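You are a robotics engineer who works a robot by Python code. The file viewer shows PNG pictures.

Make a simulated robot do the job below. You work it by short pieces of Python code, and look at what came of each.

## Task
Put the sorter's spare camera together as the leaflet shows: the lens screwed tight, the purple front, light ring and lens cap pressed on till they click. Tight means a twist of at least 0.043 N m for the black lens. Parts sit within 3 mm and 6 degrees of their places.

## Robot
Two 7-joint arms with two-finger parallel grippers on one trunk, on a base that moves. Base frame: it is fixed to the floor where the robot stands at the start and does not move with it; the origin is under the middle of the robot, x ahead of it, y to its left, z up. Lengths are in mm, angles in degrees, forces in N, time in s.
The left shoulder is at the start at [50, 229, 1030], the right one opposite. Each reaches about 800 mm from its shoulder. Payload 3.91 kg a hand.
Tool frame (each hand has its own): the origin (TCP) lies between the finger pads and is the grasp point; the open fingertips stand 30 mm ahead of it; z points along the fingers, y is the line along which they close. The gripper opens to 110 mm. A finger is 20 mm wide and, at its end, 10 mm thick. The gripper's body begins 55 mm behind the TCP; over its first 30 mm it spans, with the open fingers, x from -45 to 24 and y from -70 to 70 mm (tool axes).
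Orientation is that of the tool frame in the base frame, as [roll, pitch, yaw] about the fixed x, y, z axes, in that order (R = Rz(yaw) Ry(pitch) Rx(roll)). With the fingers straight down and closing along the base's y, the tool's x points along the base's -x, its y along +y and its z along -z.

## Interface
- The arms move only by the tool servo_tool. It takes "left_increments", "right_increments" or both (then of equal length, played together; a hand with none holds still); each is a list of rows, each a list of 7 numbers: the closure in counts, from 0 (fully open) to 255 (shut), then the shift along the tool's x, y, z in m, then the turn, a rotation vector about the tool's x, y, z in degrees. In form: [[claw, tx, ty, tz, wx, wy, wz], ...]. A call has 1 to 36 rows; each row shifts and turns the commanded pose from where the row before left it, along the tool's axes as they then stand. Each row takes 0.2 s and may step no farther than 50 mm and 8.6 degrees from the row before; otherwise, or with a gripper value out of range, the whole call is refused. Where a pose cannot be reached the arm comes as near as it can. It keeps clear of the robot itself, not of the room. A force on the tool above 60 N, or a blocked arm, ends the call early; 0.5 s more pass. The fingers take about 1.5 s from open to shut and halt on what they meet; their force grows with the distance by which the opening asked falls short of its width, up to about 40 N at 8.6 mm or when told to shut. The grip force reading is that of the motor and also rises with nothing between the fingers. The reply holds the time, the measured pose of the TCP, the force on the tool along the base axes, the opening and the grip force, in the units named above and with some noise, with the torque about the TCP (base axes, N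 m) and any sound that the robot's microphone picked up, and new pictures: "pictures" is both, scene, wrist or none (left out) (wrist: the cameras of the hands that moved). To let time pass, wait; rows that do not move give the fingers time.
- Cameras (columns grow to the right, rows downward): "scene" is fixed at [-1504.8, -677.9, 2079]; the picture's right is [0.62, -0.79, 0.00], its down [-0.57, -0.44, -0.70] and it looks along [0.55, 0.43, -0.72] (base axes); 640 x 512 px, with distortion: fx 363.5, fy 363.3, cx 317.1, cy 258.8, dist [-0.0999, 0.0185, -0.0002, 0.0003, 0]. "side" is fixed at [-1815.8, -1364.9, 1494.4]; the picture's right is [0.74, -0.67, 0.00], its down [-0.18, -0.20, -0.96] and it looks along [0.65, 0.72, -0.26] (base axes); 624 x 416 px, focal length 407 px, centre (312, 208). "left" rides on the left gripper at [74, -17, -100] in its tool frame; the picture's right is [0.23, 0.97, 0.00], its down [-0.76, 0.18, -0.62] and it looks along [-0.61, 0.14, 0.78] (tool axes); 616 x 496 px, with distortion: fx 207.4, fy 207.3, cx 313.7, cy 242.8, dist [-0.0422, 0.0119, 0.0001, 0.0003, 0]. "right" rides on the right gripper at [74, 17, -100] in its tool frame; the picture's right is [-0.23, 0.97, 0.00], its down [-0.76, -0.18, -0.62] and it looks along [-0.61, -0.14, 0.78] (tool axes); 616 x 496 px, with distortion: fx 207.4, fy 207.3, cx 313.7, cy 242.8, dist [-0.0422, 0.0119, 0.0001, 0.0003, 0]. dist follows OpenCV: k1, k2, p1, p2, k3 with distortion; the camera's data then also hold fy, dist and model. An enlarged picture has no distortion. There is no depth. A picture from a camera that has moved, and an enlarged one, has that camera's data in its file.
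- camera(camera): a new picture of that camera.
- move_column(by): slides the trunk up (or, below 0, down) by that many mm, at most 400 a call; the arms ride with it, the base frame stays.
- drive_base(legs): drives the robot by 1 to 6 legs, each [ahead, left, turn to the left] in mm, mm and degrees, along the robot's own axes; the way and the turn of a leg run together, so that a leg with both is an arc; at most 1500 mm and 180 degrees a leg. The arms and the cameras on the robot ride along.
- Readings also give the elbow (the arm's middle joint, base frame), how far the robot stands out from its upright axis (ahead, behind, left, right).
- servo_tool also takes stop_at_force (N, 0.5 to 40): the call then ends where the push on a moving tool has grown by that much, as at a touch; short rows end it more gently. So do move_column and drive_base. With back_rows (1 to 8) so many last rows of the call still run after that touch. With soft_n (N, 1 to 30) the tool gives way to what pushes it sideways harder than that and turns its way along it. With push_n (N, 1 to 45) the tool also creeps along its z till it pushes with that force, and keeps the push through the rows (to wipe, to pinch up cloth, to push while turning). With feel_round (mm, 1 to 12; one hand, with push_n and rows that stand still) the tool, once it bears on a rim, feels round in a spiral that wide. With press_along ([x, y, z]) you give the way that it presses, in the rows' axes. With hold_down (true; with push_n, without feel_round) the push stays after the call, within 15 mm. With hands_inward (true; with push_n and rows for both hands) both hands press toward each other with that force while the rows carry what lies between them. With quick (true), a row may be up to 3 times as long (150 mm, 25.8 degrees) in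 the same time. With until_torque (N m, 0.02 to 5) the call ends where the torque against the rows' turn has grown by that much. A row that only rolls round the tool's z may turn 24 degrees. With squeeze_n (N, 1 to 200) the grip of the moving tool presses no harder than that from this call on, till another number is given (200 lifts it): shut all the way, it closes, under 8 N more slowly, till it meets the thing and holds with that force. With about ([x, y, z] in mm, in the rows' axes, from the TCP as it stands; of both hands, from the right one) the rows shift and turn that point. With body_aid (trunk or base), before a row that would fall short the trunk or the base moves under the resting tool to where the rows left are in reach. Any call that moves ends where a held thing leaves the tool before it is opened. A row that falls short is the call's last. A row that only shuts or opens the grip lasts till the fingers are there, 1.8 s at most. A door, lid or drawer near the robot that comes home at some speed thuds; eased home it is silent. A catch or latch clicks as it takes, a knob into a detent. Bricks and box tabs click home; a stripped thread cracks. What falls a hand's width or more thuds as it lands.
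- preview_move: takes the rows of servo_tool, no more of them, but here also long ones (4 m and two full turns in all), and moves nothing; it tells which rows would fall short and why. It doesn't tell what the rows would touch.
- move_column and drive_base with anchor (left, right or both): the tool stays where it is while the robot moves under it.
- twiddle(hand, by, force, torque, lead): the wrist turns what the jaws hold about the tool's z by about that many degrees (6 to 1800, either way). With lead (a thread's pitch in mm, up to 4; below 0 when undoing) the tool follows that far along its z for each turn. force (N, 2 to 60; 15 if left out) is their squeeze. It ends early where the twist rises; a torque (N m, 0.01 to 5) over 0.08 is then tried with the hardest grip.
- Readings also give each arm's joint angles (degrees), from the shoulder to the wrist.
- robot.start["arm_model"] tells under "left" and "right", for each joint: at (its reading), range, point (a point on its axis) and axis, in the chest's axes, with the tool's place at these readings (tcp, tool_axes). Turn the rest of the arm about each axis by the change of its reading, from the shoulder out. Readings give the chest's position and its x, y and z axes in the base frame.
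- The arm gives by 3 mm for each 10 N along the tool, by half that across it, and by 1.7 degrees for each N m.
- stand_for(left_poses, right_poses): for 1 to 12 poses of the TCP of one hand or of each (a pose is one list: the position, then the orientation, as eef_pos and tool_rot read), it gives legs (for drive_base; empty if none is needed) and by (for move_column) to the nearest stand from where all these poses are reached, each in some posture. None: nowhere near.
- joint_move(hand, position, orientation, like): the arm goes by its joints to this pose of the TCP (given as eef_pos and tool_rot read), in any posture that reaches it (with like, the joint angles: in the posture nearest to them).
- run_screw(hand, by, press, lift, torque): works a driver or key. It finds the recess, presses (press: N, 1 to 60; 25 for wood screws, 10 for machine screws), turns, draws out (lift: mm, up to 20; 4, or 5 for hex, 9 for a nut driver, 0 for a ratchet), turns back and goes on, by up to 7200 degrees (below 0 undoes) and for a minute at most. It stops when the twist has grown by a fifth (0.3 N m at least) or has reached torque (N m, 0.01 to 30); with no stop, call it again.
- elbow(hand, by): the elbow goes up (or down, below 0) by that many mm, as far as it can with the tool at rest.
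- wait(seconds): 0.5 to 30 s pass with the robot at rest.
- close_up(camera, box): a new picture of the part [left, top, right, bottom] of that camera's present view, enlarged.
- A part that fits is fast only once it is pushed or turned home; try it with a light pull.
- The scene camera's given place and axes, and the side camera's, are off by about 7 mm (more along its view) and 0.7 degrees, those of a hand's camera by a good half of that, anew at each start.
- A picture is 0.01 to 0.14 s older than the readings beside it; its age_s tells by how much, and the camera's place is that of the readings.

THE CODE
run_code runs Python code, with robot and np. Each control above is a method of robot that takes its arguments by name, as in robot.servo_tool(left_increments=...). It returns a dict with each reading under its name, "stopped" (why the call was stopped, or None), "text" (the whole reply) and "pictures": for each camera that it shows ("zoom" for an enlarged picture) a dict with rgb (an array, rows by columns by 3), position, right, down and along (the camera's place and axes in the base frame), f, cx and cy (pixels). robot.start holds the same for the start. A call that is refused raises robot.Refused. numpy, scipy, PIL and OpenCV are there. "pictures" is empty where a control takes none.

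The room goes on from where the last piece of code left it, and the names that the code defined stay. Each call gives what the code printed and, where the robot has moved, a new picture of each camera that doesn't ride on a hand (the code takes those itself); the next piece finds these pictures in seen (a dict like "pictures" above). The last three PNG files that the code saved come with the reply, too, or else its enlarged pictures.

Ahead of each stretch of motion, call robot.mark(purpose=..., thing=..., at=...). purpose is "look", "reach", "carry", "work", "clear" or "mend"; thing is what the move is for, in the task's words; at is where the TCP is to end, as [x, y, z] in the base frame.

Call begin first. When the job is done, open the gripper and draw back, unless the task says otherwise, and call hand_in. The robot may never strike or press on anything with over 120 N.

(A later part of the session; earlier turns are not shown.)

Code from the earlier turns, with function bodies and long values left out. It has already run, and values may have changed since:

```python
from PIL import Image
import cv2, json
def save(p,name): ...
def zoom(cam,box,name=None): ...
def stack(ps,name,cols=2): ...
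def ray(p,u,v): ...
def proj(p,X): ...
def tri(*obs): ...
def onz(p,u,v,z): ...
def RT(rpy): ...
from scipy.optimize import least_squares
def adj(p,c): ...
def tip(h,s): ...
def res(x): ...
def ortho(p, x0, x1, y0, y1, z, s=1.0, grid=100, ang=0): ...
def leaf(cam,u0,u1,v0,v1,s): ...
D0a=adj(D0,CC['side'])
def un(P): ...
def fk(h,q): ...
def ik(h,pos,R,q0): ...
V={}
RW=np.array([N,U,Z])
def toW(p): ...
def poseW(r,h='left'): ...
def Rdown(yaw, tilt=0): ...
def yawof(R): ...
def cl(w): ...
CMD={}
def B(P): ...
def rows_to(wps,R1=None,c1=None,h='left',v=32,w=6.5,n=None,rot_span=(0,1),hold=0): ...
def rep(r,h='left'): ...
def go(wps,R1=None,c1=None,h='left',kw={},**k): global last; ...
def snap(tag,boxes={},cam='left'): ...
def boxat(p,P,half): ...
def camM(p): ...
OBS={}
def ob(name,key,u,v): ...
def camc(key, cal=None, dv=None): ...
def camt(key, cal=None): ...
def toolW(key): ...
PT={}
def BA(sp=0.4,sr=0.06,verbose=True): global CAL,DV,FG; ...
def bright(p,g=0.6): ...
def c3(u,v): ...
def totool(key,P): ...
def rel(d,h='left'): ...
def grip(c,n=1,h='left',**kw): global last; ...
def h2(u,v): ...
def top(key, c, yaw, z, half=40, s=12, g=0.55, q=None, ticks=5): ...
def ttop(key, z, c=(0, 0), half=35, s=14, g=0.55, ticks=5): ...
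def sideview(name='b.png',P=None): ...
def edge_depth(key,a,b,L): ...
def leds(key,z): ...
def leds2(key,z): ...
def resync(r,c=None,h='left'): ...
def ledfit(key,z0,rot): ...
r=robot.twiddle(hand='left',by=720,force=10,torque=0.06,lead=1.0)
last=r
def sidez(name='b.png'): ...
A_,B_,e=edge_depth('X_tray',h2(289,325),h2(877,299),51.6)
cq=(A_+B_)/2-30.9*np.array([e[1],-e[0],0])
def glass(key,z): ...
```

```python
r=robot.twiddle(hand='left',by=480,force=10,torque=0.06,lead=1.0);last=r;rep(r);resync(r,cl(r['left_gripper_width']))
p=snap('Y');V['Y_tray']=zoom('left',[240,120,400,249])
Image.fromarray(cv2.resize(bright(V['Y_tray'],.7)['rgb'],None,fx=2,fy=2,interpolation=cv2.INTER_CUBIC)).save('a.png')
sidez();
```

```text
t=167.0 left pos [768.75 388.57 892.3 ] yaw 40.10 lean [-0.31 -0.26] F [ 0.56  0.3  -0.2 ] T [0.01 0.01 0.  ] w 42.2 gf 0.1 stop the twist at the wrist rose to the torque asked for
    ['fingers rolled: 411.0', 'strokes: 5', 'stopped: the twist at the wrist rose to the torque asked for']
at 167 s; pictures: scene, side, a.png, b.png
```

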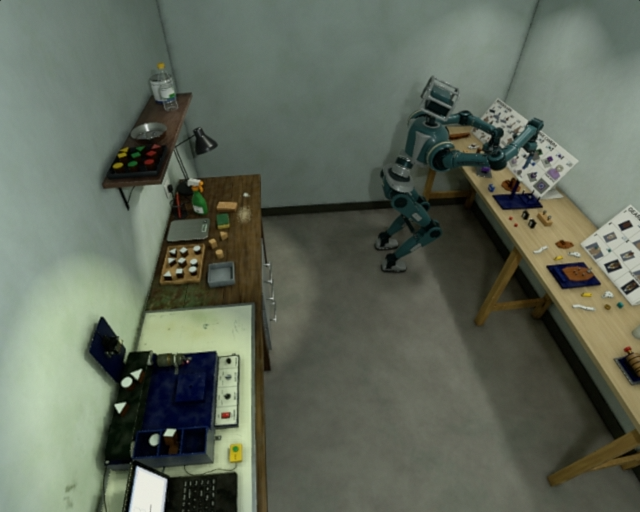

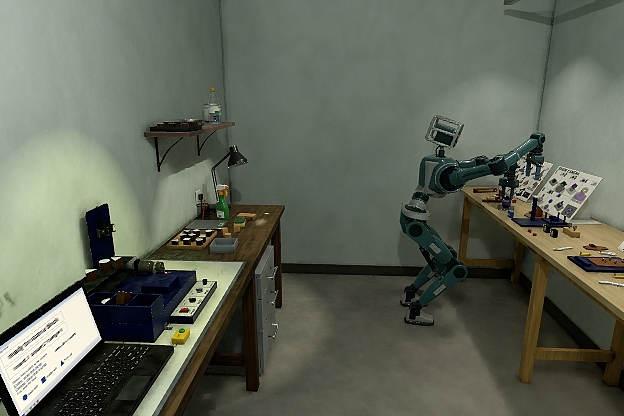

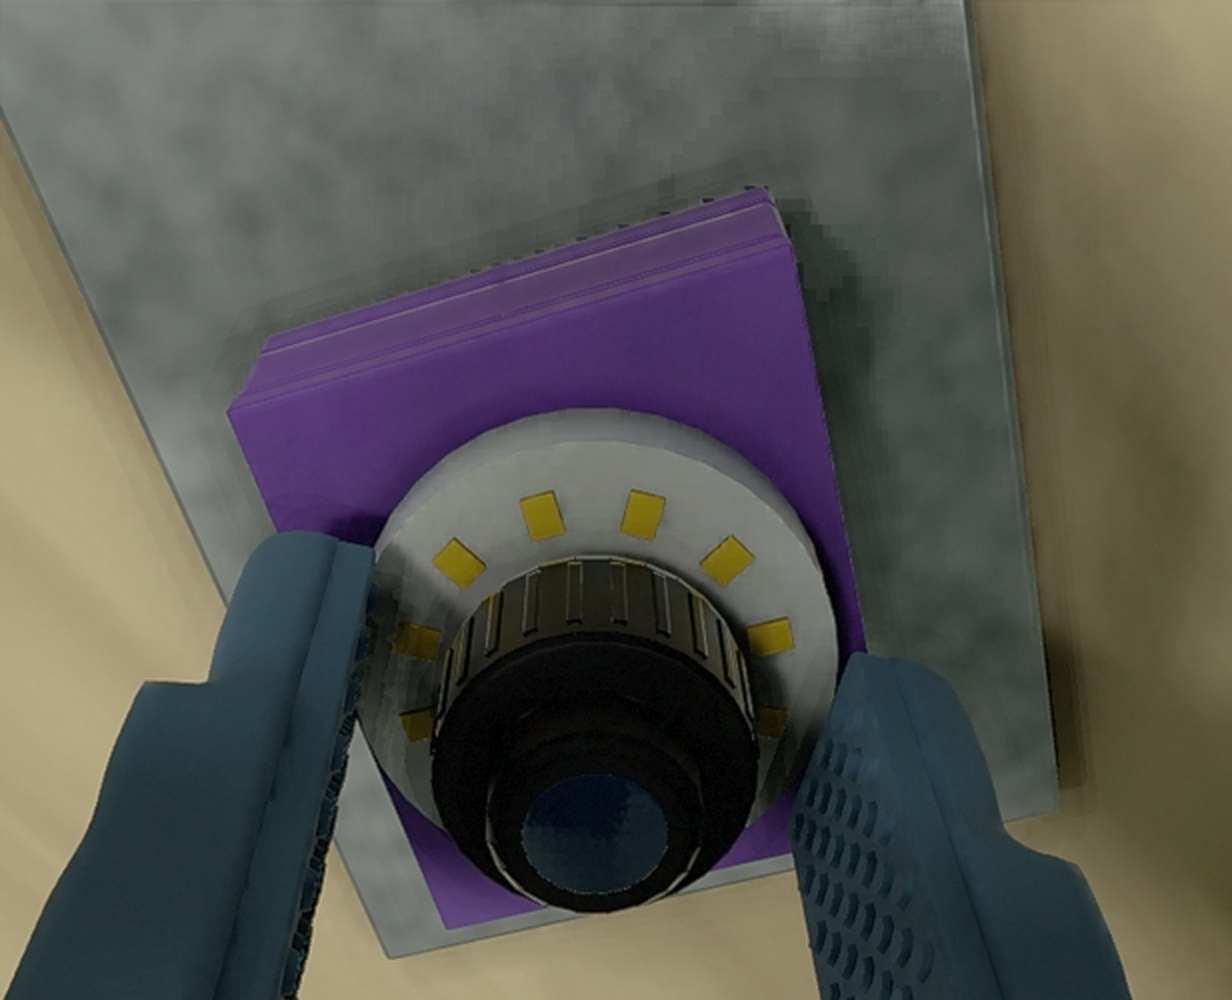

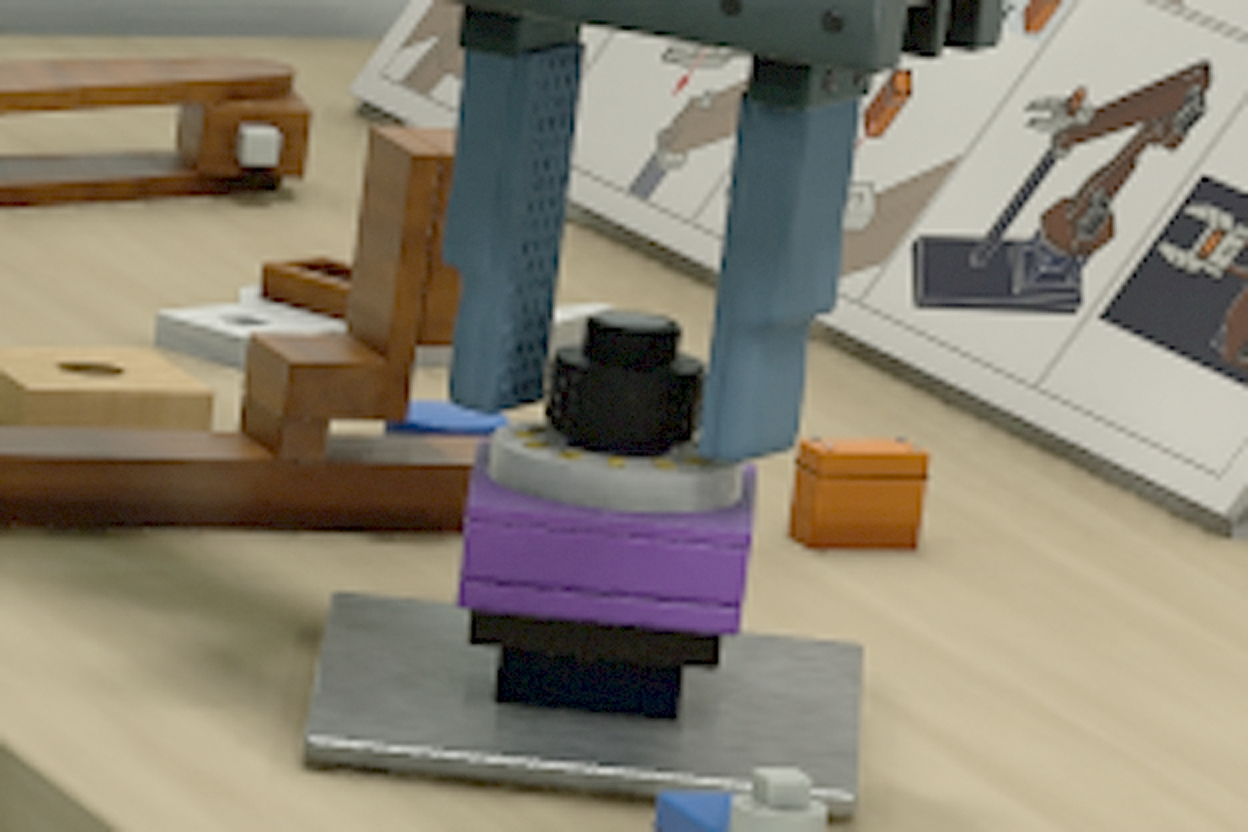

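```python
A_,B_,e=edge_depth('Y_tray',h2(227,413),h2(794,247),51.6);cq=(A_+B_)/2-30.9*np.array([e[1],-e[0],0]);print(cq,'base yaw',40.1+np.degrees(np.arctan2(e[0],e[1]))-90)
g=glass('Y_tray',9.5);zt=9.5+(g[0]-cq[0])*108.4/71;print(g,'lens top over front',cq[2]-zt)
g=glass('X_tray',9.5);print('before',43.32-(9.5+(g[0]+0.1)*108.4/71))
BA(sp=0.9,verbose=False);print('cap',PT['cap'])
q=camc('A_board');qe=camc('E_full')
print([tri((q,u-616,v),(qe,*b)) for (u,v),b in[((760,262),(447,198)),((846,281),(482,195))]])
print(np.array([onz(q,u-616,v,883) for u,v in[(771,233),(858,250),(846,281),(760,262)]]),np.array([onz(q,u-616,v,883) for u,v in[(774,212),(863,231)]]))
Image.fromarray(np.hstack([top('S_cap',PT['cap'][:2],0,PT['cap'][2],half=20,s=14,g=.8),top('D_cap',PT['cap'][:2],0,PT['cap'][2],half=20,s=14,g=.8)])).save('a.png')
```

```text
[-0.    0.11 41.04] base yaw -21.1055824908899
[-1.37  0.15  6.08] lens top over front 33.63151887003328
before 35.01341200428338
CAL [-3.53 -1.22  0.78  0.05 -0.17  0.15] sd [0.56 0.33 0.94 0.1  0.14 0.1 ] FG [ 9.84  1.13 29.96] fres [ 0.   0.2 -0.1 -0.6 -0.3 -0.3 -0.3  0.4  0.2 -0.4  0.   0.2  0.2  0.5]
cap [817.09 609.71 812.77]
[(array([793.8, 542.1, 887. ]), [0.2, 0.2]), (array([796. , 569.9, 882.8]), [0.1, 0.1])]
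[[786.31 543.52 883.  ]
 [785.68 570.18 883.  ]
 [795.85 569.84 883.  ]
 [795.72 542.84 883.  ]] [[780.   542.59 883.  ]
 [779.77 569.71 883.  ]]
at 167 s; pictures: a.png
```

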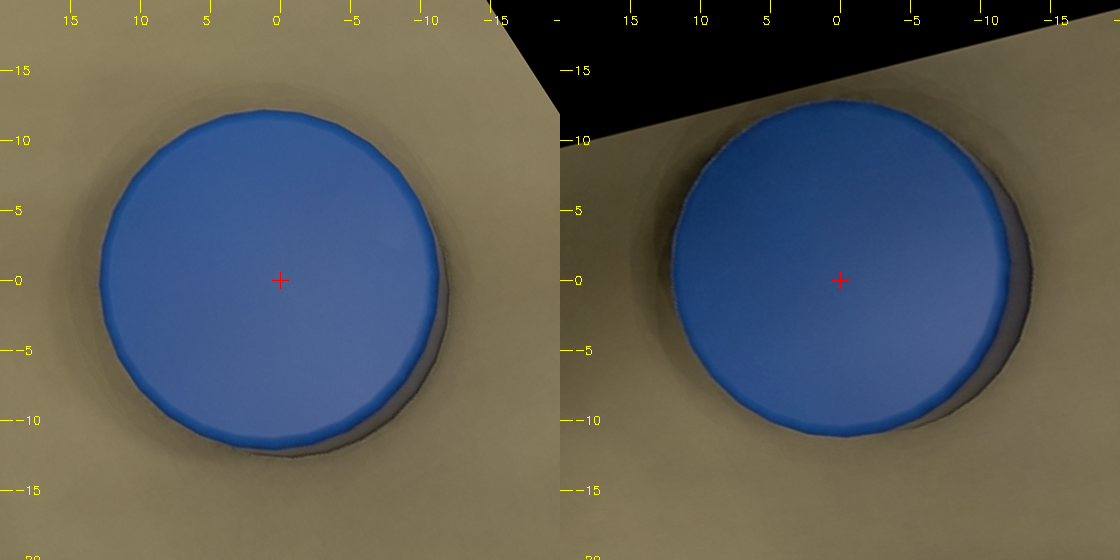

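```python
robot.mark(purpose='reach',thing='blue lens cap',at=B([817.5,610.3,832]))
t=CMD['left'][0]
go([t+[0,0,28],[778,430,945],[806,550,952],[817,604,928],[817.5,610.3,880]],Rdown(68.5),cl(38),v=38,rot_span=(0.12,0.8))
p=snap('Z');save(p,'a.png');V['Z_cap']=zoom('left',boxat(p,[817.5,610.3,808],52))
ob('cap','Z_cap',0,0);OBS['cap'].pop()
zc=poseW(last)[0][2]-811.5
Image.fromarray(np.hstack([ttop('Z_cap',zc,half=25,s=12,g=.8),cv2.resize(V['Z_cap']['rgb'],(739,600))])).save('b.png');print(zc,toolW('Z_full')[0])
```

```text
t=169.7 left pos [817.7  611.75 878.4 ] yaw 68.20 lean [0.04 0.09] F [-0.48 -0.37 -0.4 ] T [ 0.   -0.01  0.03] w 37.8 gf 0.1 stop None
    ["left joints allow a turn about the tool's z of: [110.0, -230.0]"]
66.89999999999998 [817.21 610.32 877.45]
at 170 s; pictures: scene, side, a.png, b.png
```

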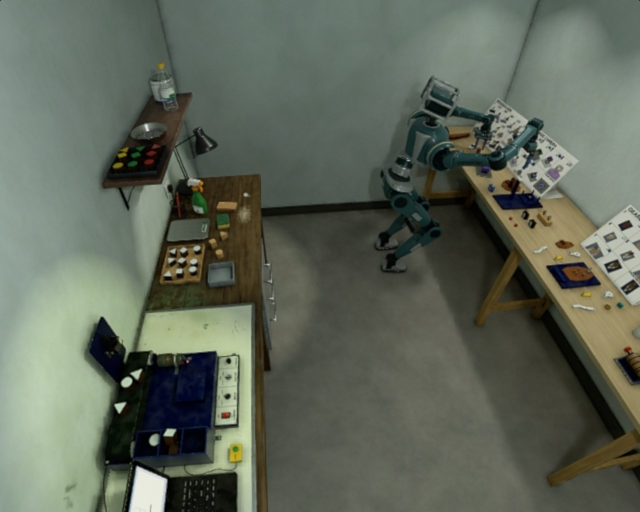

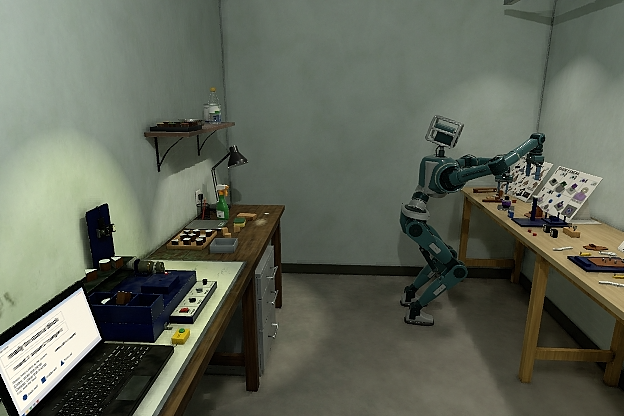

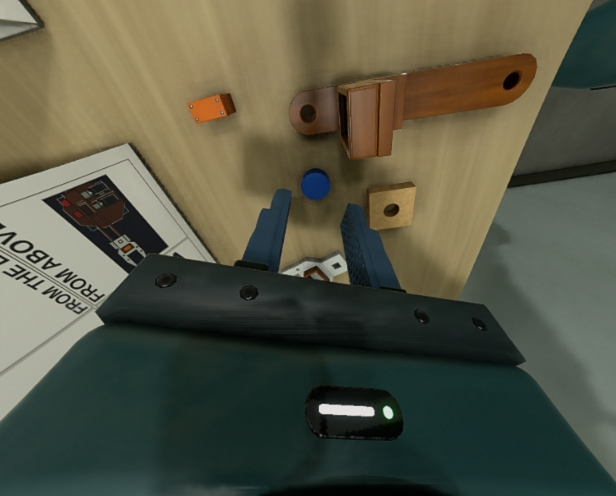

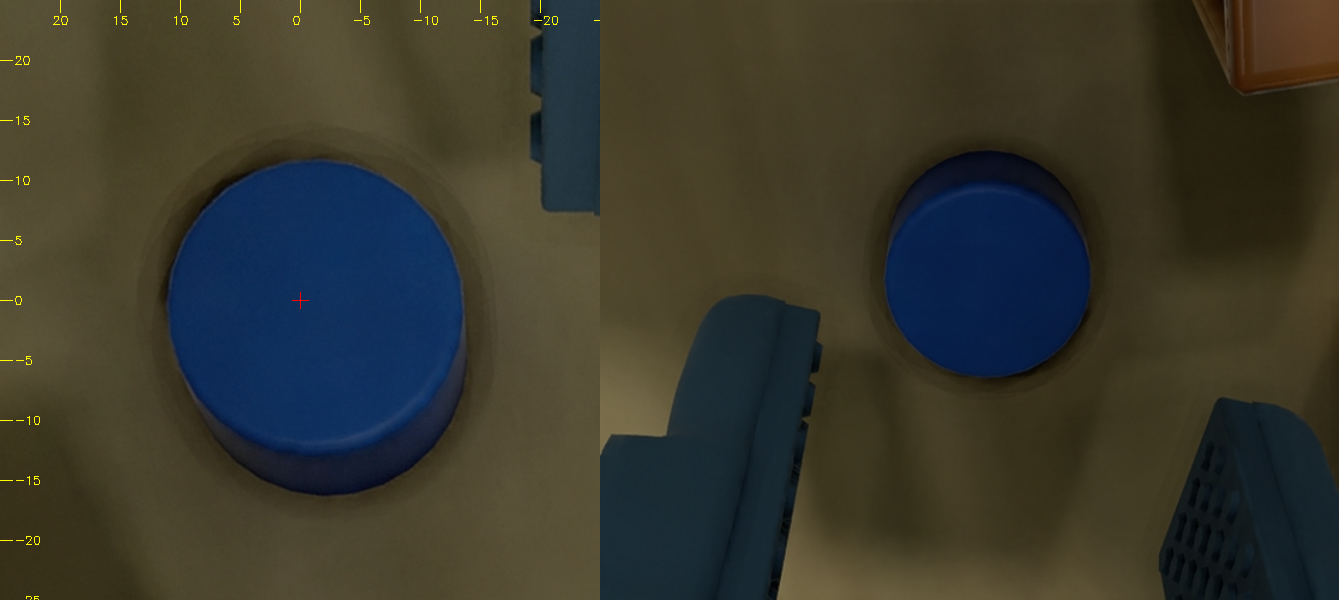

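```python
print('tall corner in tool',onz(camt('Z_full'),351,159,878-885))
go([rel([0.55,-1.3,24]),rel([0.55,-1.3,45.3])],c1=cl(34),v=14)
grip(255,1,squeeze_n=20)
p=snap('a');V['a_cap']=zoom('left',[265,150,375,239])
Image.fromarray(np.hstack([ttop('a_cap',21.5,half=25,s=12,g=.7),cv2.resize(V['a_cap']['rgb'],(739,600))])).save('b.png')
```

```text
tall corner in tool [47.55  3.02 -7.  ]
t=171.1 left pos [818.82 609.6  831.7 ] yaw 68.70 lean [-0.02  0.22] F [ 0.04 -1.27  0.2 ] T [-0.01 -0.02 -0.03] w 34.3 gf 0.0 stop None
    ["left joints allow a turn about the tool's z of: [110.0, -230.0]"]
t=172.1 left pos [818.76 609.52 831.8 ] yaw 68.70 lean [-0.02  0.22] F [-0.55 -0.44 -0.2 ] T [ 0.01 -0.01  0.  ] w 23.6 gf 17.0 stop None
    ["left joints allow a turn about the tool's z of: [110.0, -230.0]"]
at 172 s; pictures: scene, side, b.png
```

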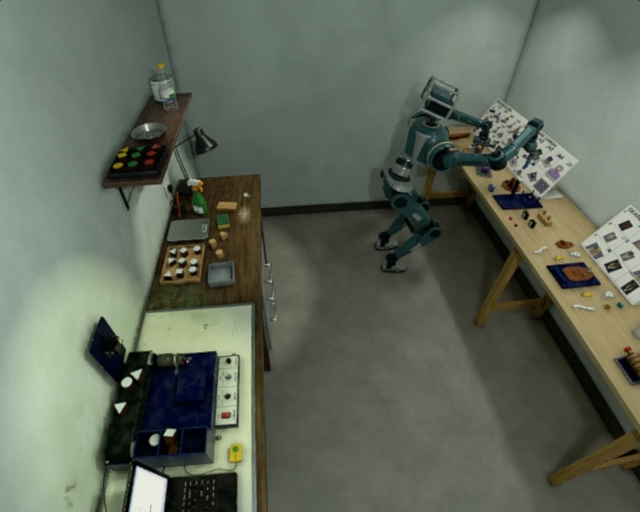

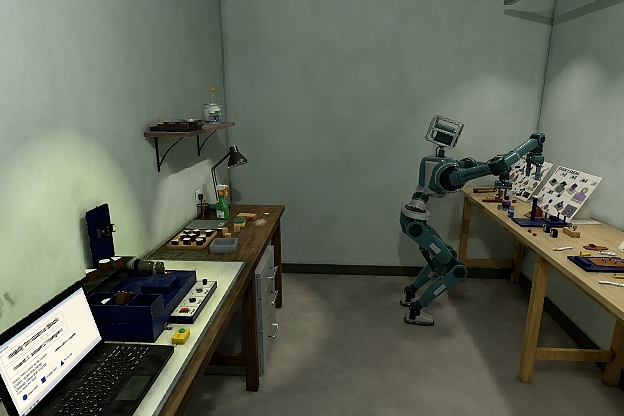

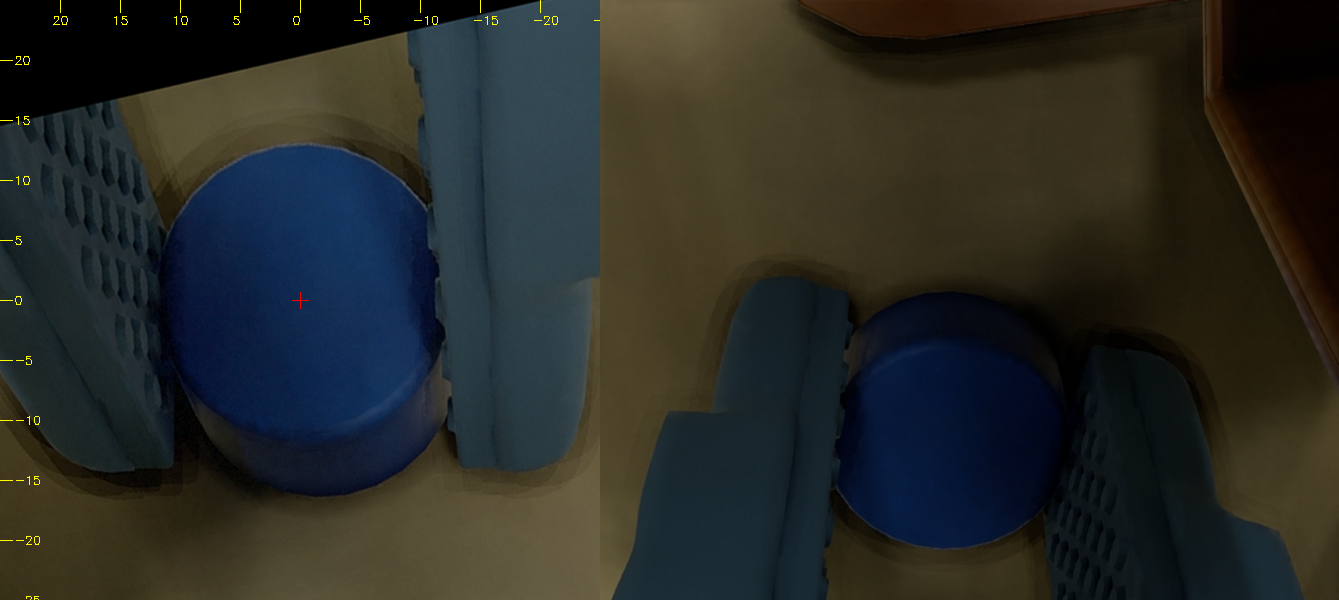

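```python
robot.mark(purpose='carry',thing='blue lens cap',at=B([769.3,388.5,905]))
t=CMD['left'][0]
go([t+[0,0,45],[817,604,920],[806,545,950],[778,425,948],[769.3,388.5,928]],Rdown(68.9),v=38)
p=snap('b');V['b_tray']=zoom('left',[240,110,400,239])
Image.fromarray(cv2.resize(bright(V['b_tray'],.7)['rgb'],None,fx=2,fy=2,interpolation=cv2.INTER_CUBIC)).save('a.png')
Image.fromarray(np.hstack([ttop('b_tray',20.5,half=25,s=12,g=.7),ttop('b_tray',poseW(last)[0][2]-882.1+8.5,half=25,s=12,g=.5)])).save('b.png')
```

```text
t=174.7 left pos [768.81 388.93 925.9 ] yaw 68.70 lean [0.07 0.19] F [0.62 0.66 0.6 ] T [ 0.03 -0.04  0.02] w 23.6 gf 17.4 stop None
    ["left joints allow a turn about the tool's z of: [130.0, -210.0]"]
at 175 s; pictures: scene, side, a.png, b.png
```

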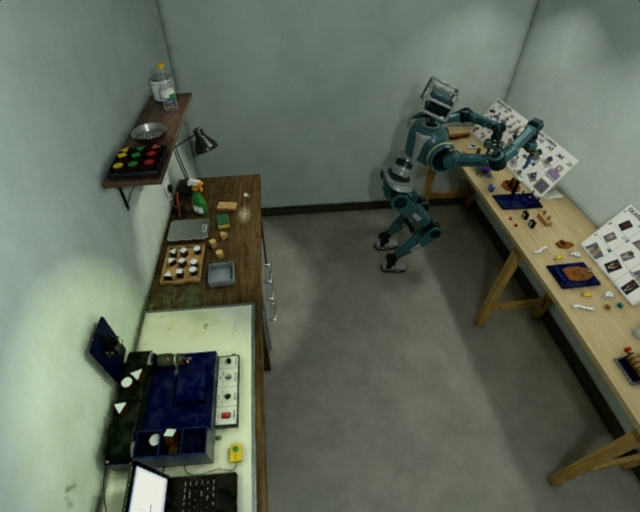

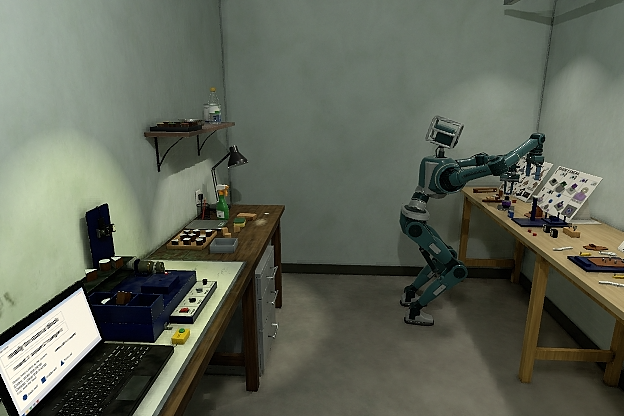

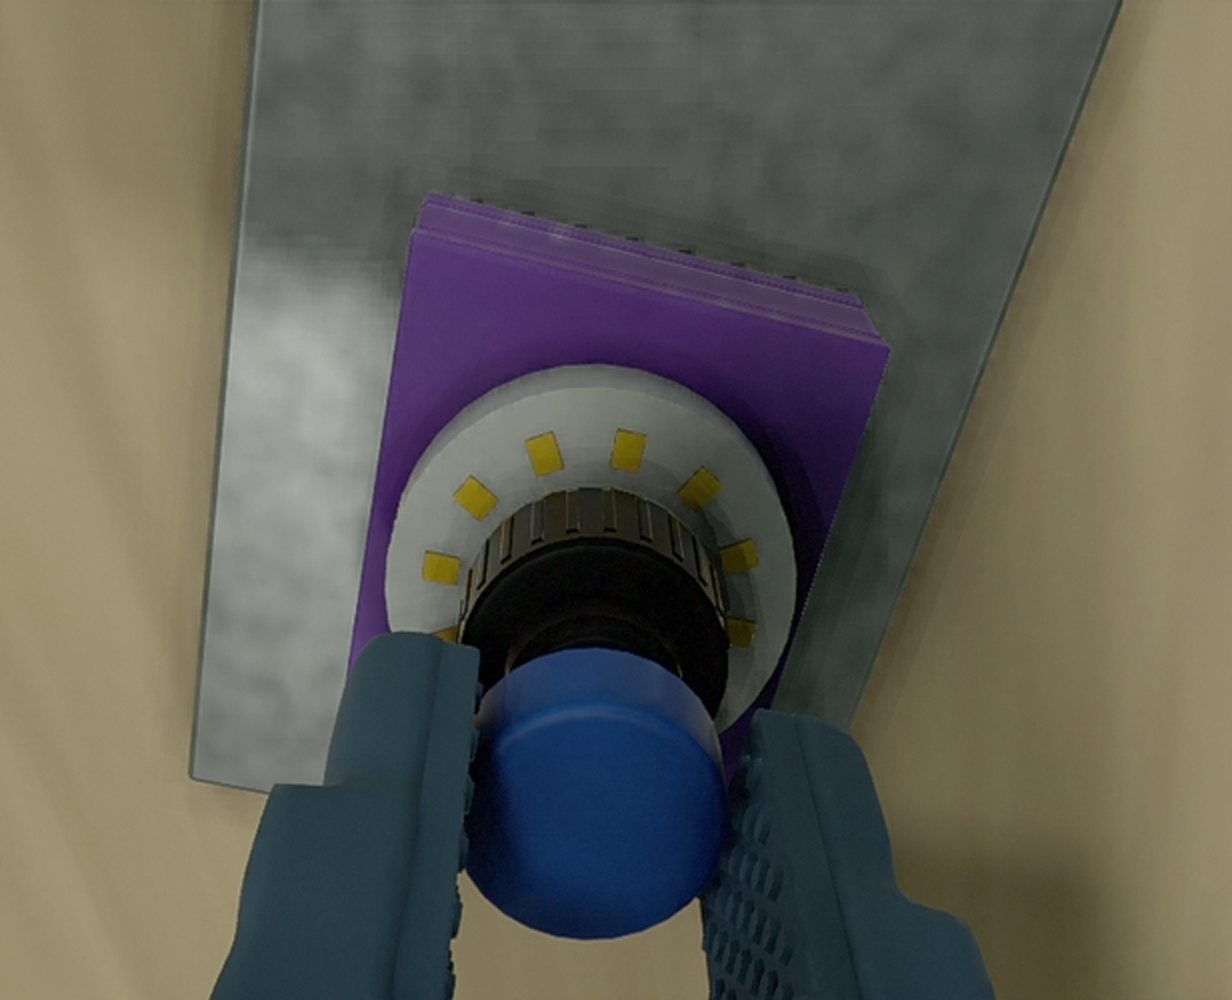

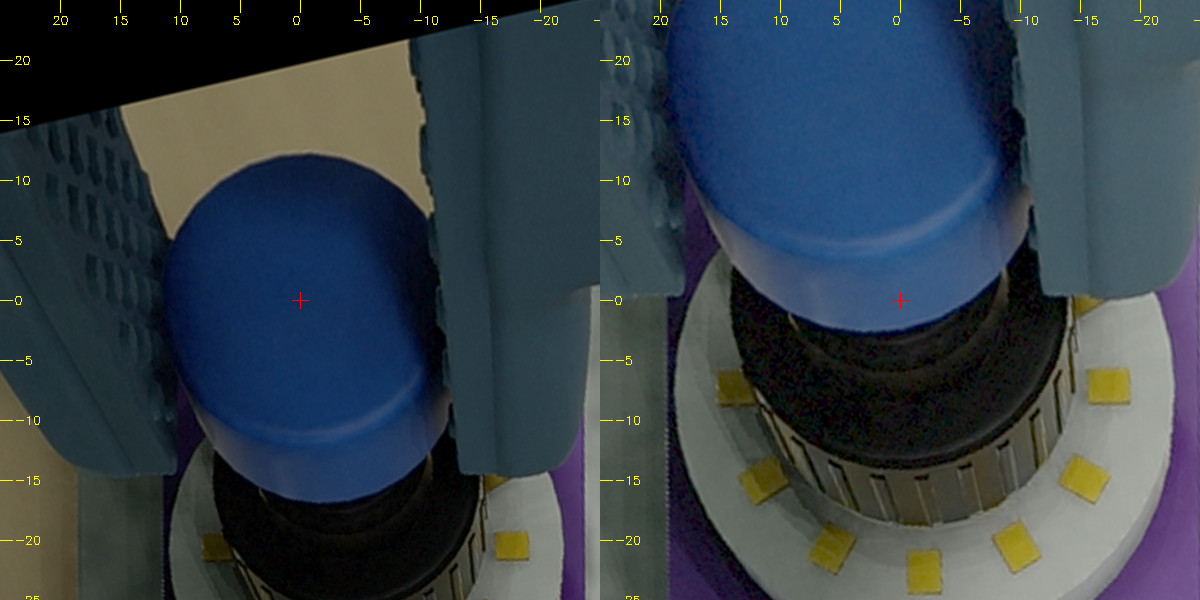

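```python
A_,B_,e=edge_depth('b_tray',h2(411,234),h2(890,349),51.6);cq=(A_+B_)/2-30.9*np.array([e[1],-e[0],0]);print(cq)
L=leds2('b_tray',cq[2]-8.7);print(L)
c=(cq[:2]+L[1])/2 if abs(L[2]-17)<0.3 else cq[:2]
d=c-np.array([-0.2,-0.25]);gap=cq[2]-33.6-32;print(d,gap)
assert np.linalg.norm(d)<2.5
go([rel([d[0],d[1],(gap-2.5)*.6]),rel([d[0],d[1],gap-2.5])],n=3)
go([rel([0,0,15])],n=11,kw=dict(stop_at_force=5))
p=snap('c');V['c_tray']=zoom('left',[240,110,400,239])
Image.fromarray(cv2.resize(bright(V['c_tray'],.7)['rgb'],None,fx=2,fy=2,interpolation=cv2.INTER_CUBIC)).save('a.png');sidez();
```

```text
[ 0.51 -0.22 76.61]
(5, array([ 0.77, -0.09]), np.float64(17.064362339966355), np.float64(-0.6079010220609783))
[0.84 0.1 ] 11.010169515447096
t=175.6 left pos [769.74 388.6  917.9 ] yaw 68.70 lean [0.07 0.19] F [ 0.5  -0.06 -0.5 ] T [ 0.04  0.02 -0.02] w 23.6 gf 17.1 stop None
    ["left joints allow a turn about the tool's z of: [130.0, -210.0]"]
t=178.0 left pos [768.15 387.49 910.5 ] yaw 68.70 lean [-0.02  0.22] F [0.13 0.29 0.9 ] T [-0.01 -0.01  0.  ] w 23.6 gf 17.1 stop stopped in row 9 (left hand): the force on the tool changed by as much as was asked; the commanded pose now lies on the row's line, as far along as the tool got
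    ["left joints allow a turn about the tool's z of: [130.0, -210.0]", "stopped in row 9 (left hand): the force on the tool changed by as much as was asked; the commanded pose now lies on the row's line, as far along as the tool got"]
at 178 s; pictures: scene, side, a.png, b.png
```

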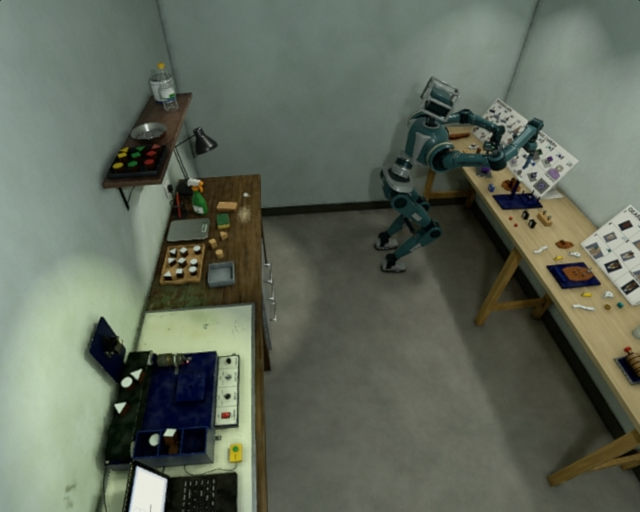

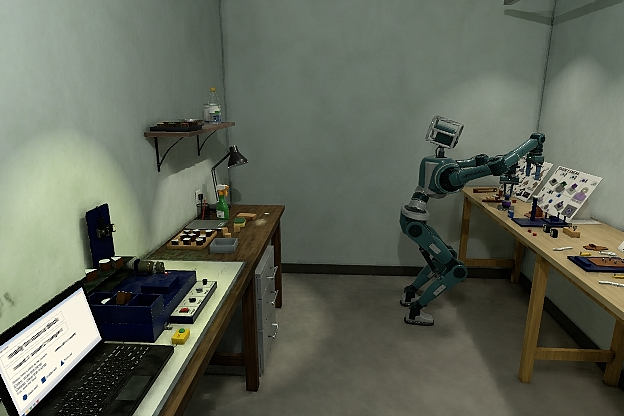

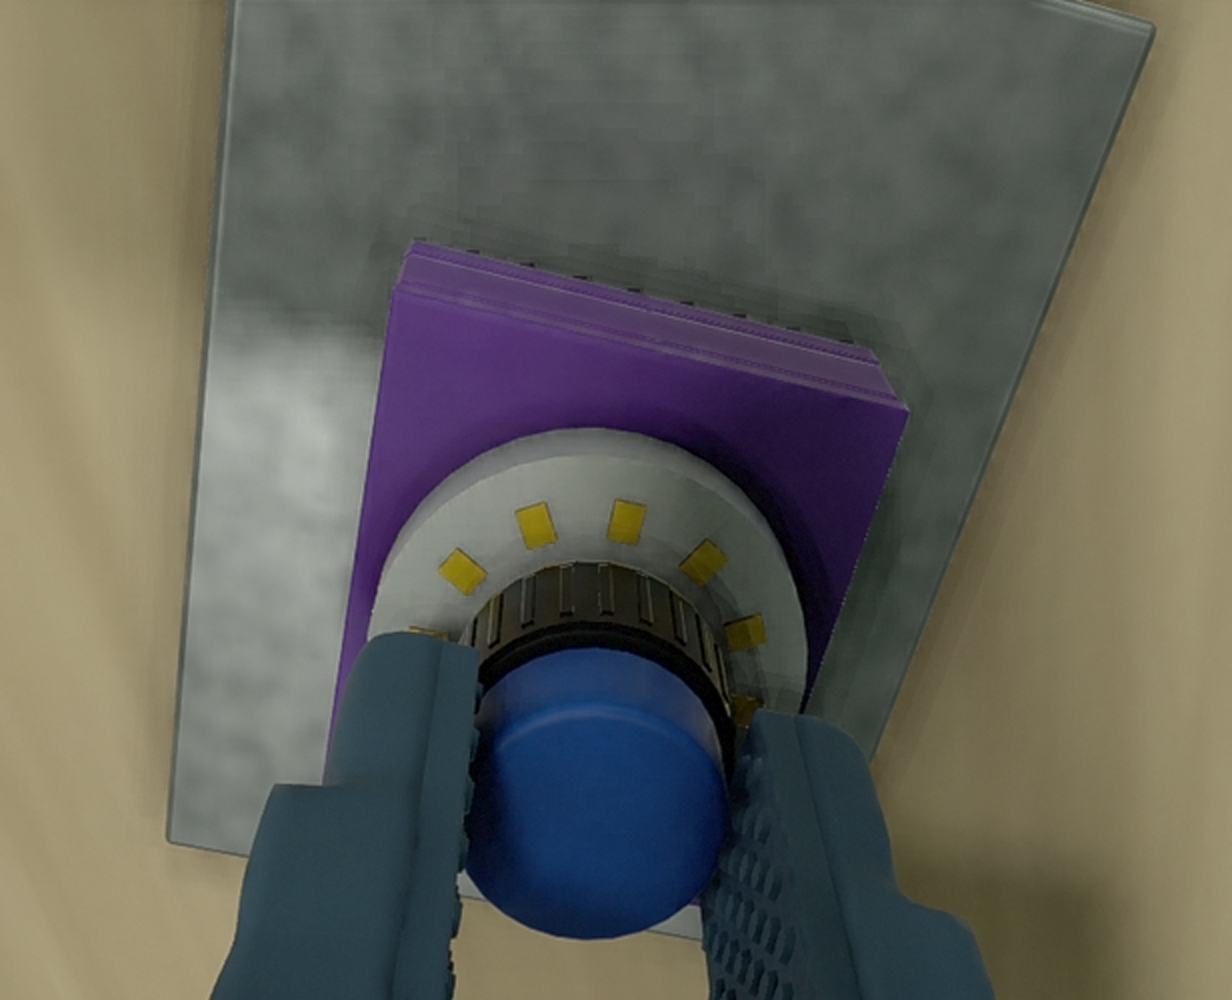

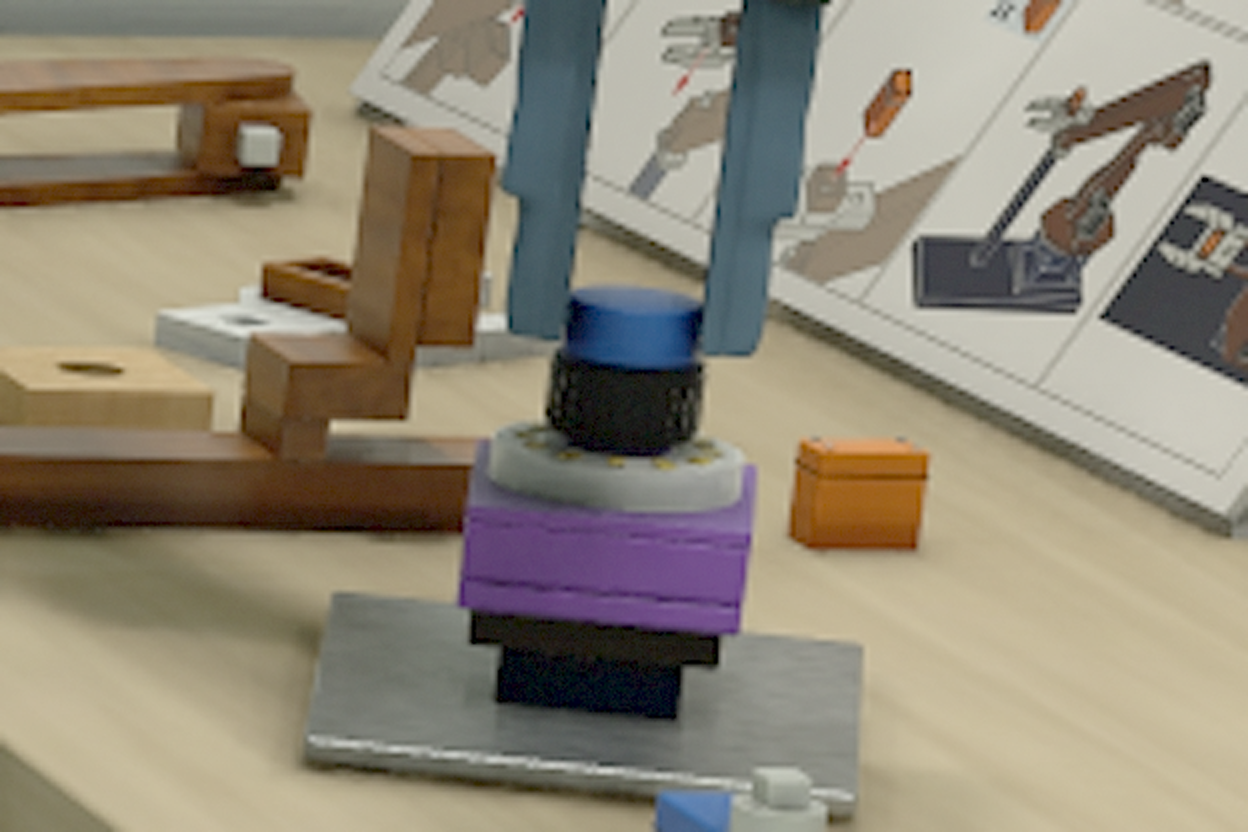

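```python
A_,B_,e=edge_depth('c_tray',h2(391,291),h2(909,411),51.6);cq=(A_+B_)/2-30.9*np.array([e[1],-e[0],0]);print(cq,'cap bottom below lens top',32-(cq[2]-33.6))
robot.mark(purpose='work',thing='blue lens cap',at=B([768.5,388,907]))
r=go([rel([0,0,7.0])],n=5,hold=3);print(r.get('left_mean force'))
```

```text
[-0.95 -0.44 59.92] cap bottom below lens top 5.680577316448044
t=179.6 left pos [769.95 388.54 908.3 ] yaw 68.60 lean [-0.26 -0.11] F [ 0.02 -0.71 11.7 ] T [-0.01  0.02  0.02] w 23.6 gf 16.7 stop None
    ["left joints allow a turn about the tool's z of: [130.0, -210.0]", 'heard: snap']
[-0.56, -1.14, 11.66]
at 180 s; pictures: scene, side
```

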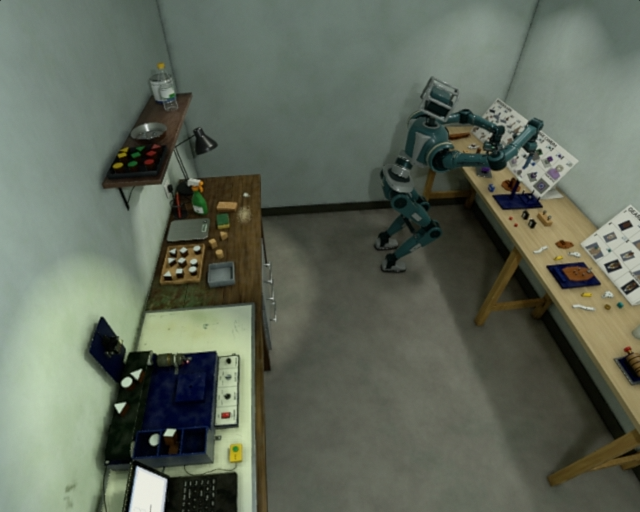

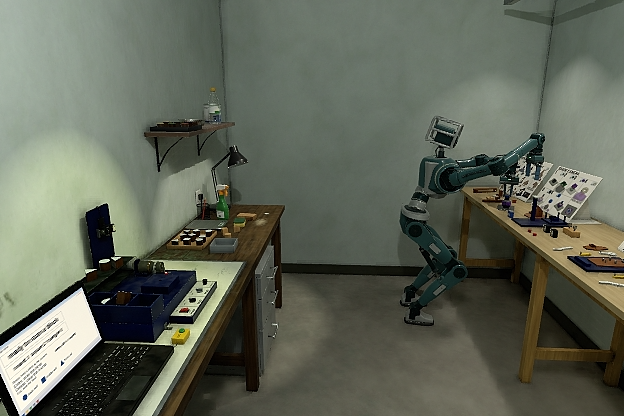

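```python
r=go([rel([0,0,-5.7])],n=3,hold=3);print(r.get('left_mean force'))
p=snap('d');V['d_tray']=zoom('left',[240,110,400,239])
Image.fromarray(cv2.resize(bright(V['d_tray'],.7)['rgb'],None,fx=2,fy=2,interpolation=cv2.INTER_CUBIC)).save('a.png');sidez();
```

```text
t=180.9 left pos [770.09 388.54 908.3 ] yaw 68.50 lean [-0.15  0.17] F [ 0.37 -2.68  0.4 ] T [-0.08 -0.02  0.03] w 23.6 gf 16.6 stop None
    ["left joints allow a turn about the tool's z of: [130.0, -210.0]"]
[-1.59, -1.61, 0.37]
at 181 s; pictures: scene, side, a.png, b.png
```

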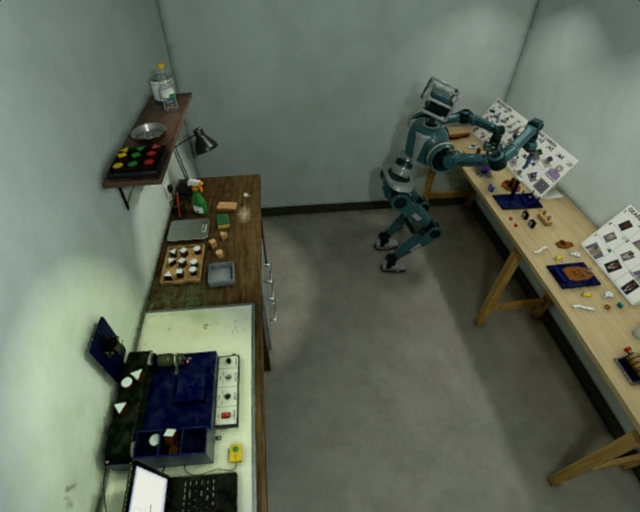

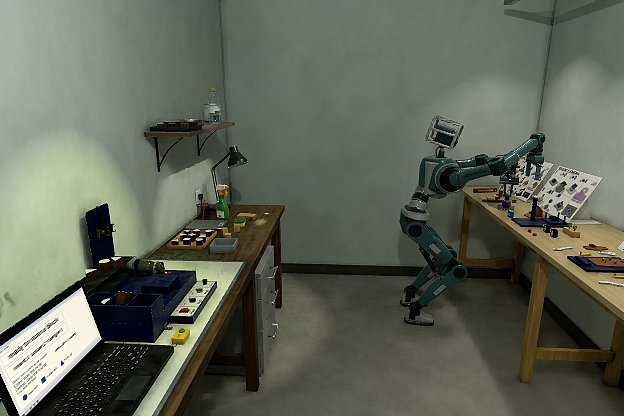

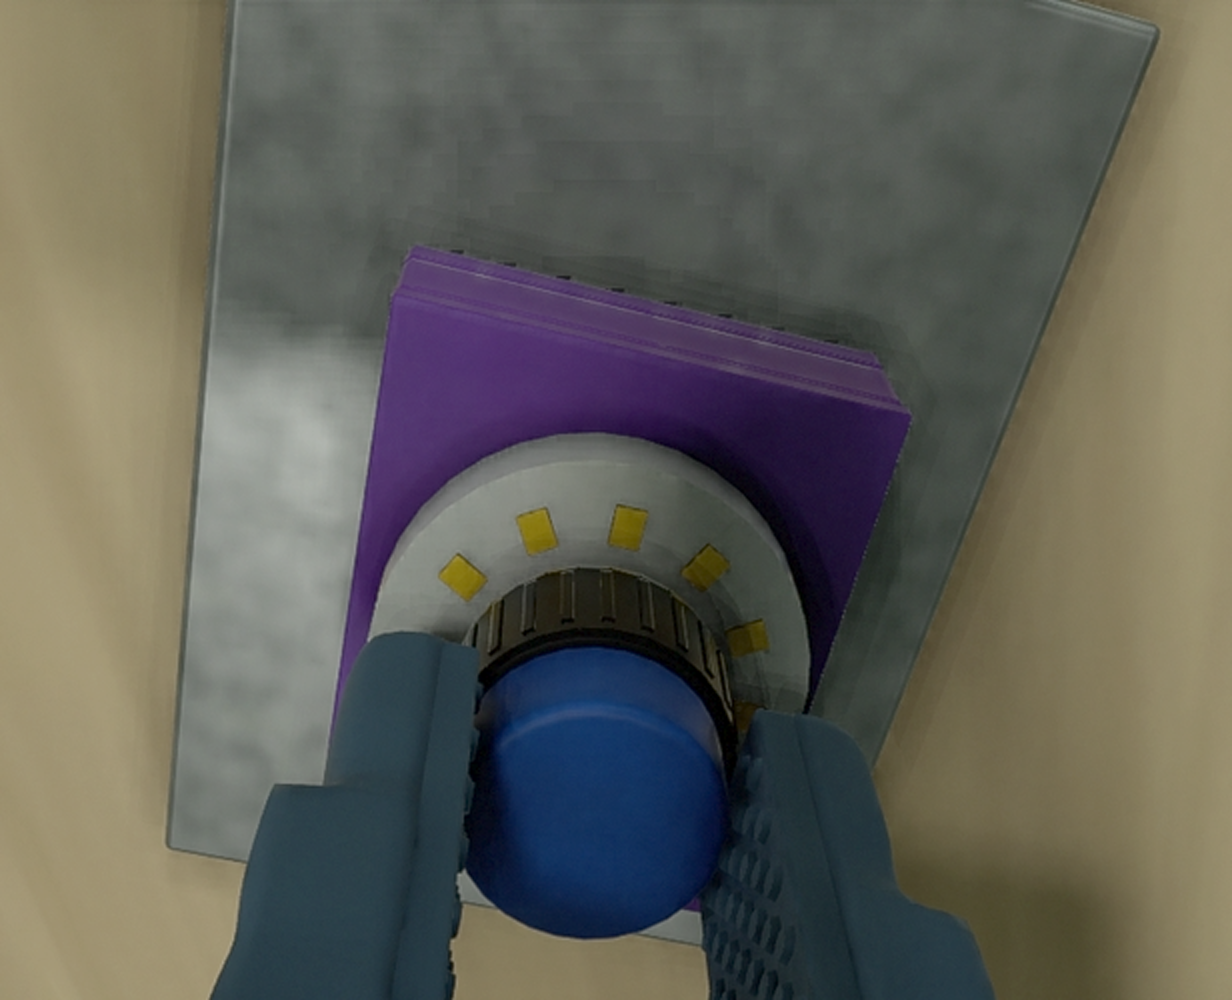

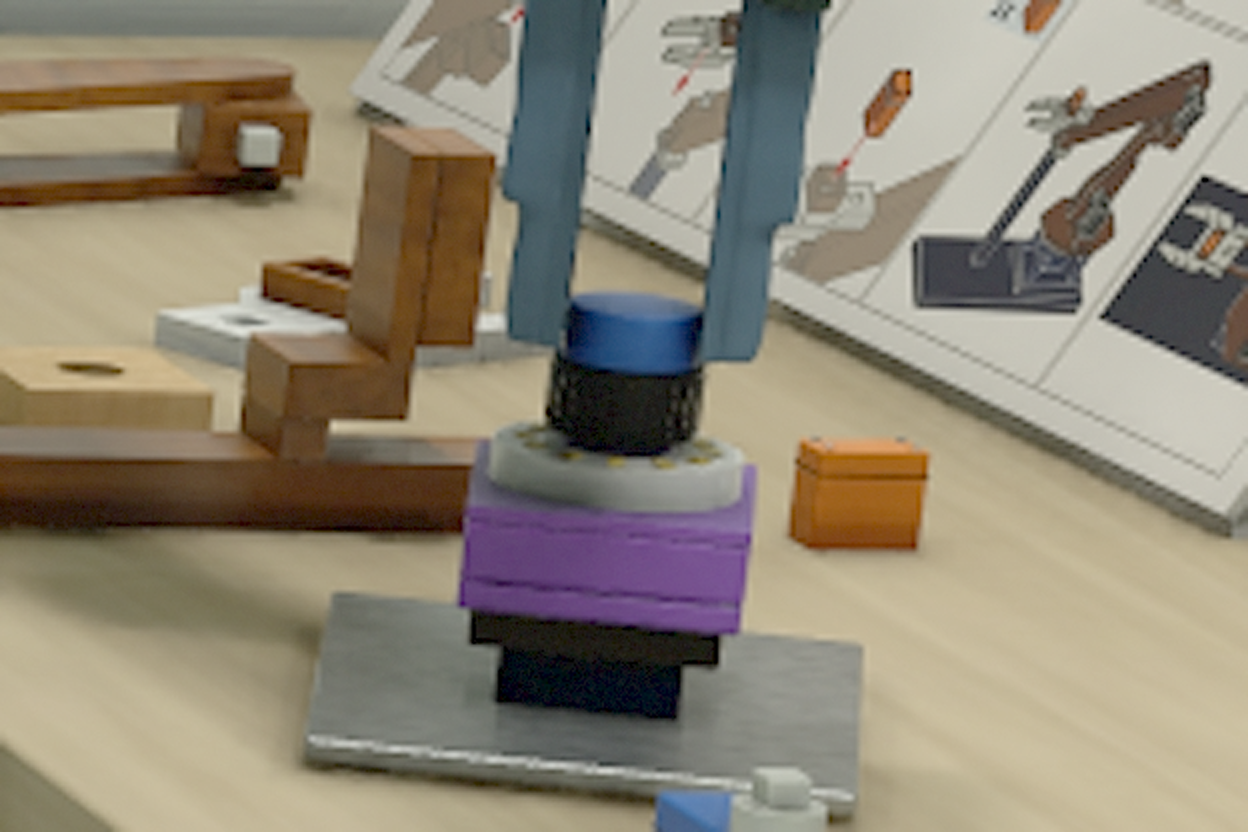

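```python
r=go([rel([0,0,-0.7])],n=1,hold=3);print(r.get('left_mean force'))
if r['left_mean force'][2]<-0.9 and abs(poseW(r)[0][2]-908.3)<0.5:
    robot.mark(purpose='clear',thing='blue lens cap',at=B([735,450,1020]))
    go([rel([0,0,0.6])],c1=cl(40),n=2,hold=2)
    t=CMD['left'][0]
    go([t+[0,0,30],[760,405,980],[735,450,1020]],Rdown(30),0.,v=32,rot_span=(0.25,1))
    p=snap('e');save(p,'c.png');V['e_tray']=zoom('left',boxat(p,[769,388,855],55))
    Image.fromarray(cv2.resize(bright(V['e_tray'],.8)['rgb'],None,fx=2,fy=2,interpolation=cv2.INTER_CUBIC)).save('a.png');sidez();
```

```text
t=181.8 left pos [770.09 388.54 908.3 ] yaw 68.50 lean [-0.15  0.17] F [ 1.   -2.59  0.9 ] T [-0.1  -0.02 -0.03] w 23.6 gf 17.3 stop None
    ["left joints allow a turn about the tool's z of: [130.0, -210.0]"]
[-1.53, -2.44, 0.32]
at 182 s; pictures: scene, side
```

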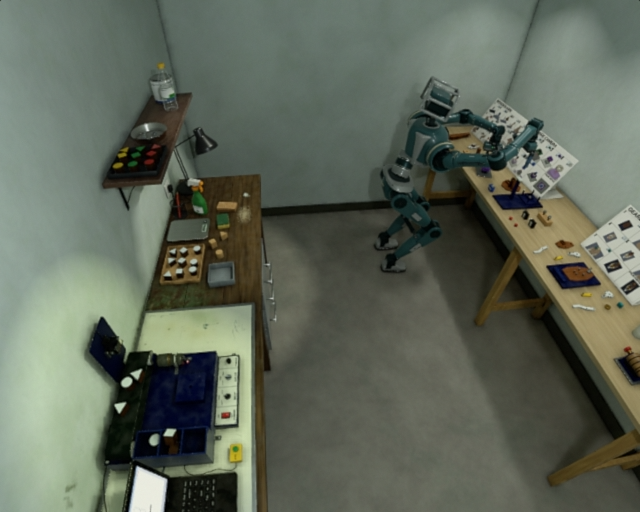

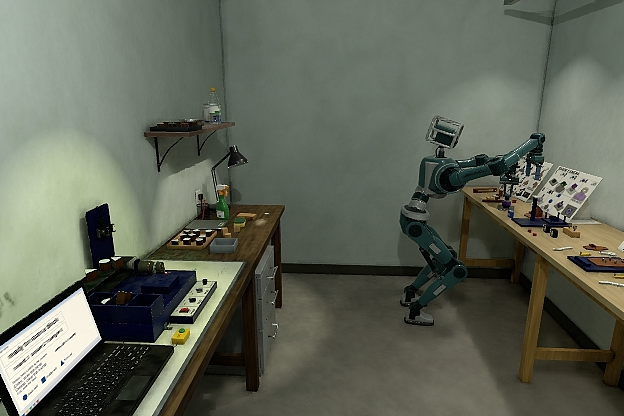

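```python
r=go([rel([0,0,-1.2])],n=1,hold=3);print(r.get('left_mean force'))
def finish():
    robot.mark(purpose='clear',thing='blue lens cap',at=B([735,450,1020]))
    go([rel([0,0,0.6])],c1=cl(40),n=2,hold=2)
    t=CMD['left'][0]
    go([t+[0,0,30],[760,405,980],[735,450,1020]],Rdown(50),0.,v=32,rot_span=(0.25,1))
    p=snap('e');save(p,'c.png');V['e_tray']=zoom('left',boxat(p,[769,388,855],55))
    Image.fromarray(cv2.resize(bright(V['e_tray'],.8)['rgb'],None,fx=2,fy=2,interpolation=cv2.INTER_CUBIC)).save('a.png');sidez()
if r['left_mean force'][2]<-0.9 and abs(poseW(r)[0][2]-908.3)<0.5: finish()
```

```text
t=183.0 left pos [769.85 387.4  911.3 ] yaw 68.60 lean [-0.06  0.13] F [ 0.07 -0.07  0.  ] T [-0.01 -0.04 -0.02] w 23.6 gf 17.3 stop None
    ["left joints allow a turn about the tool's z of: [130.0, -210.0]", 'heard: pop']
[-0.32, -0.16, -2.14]
at 183 s; pictures: scene, side
```

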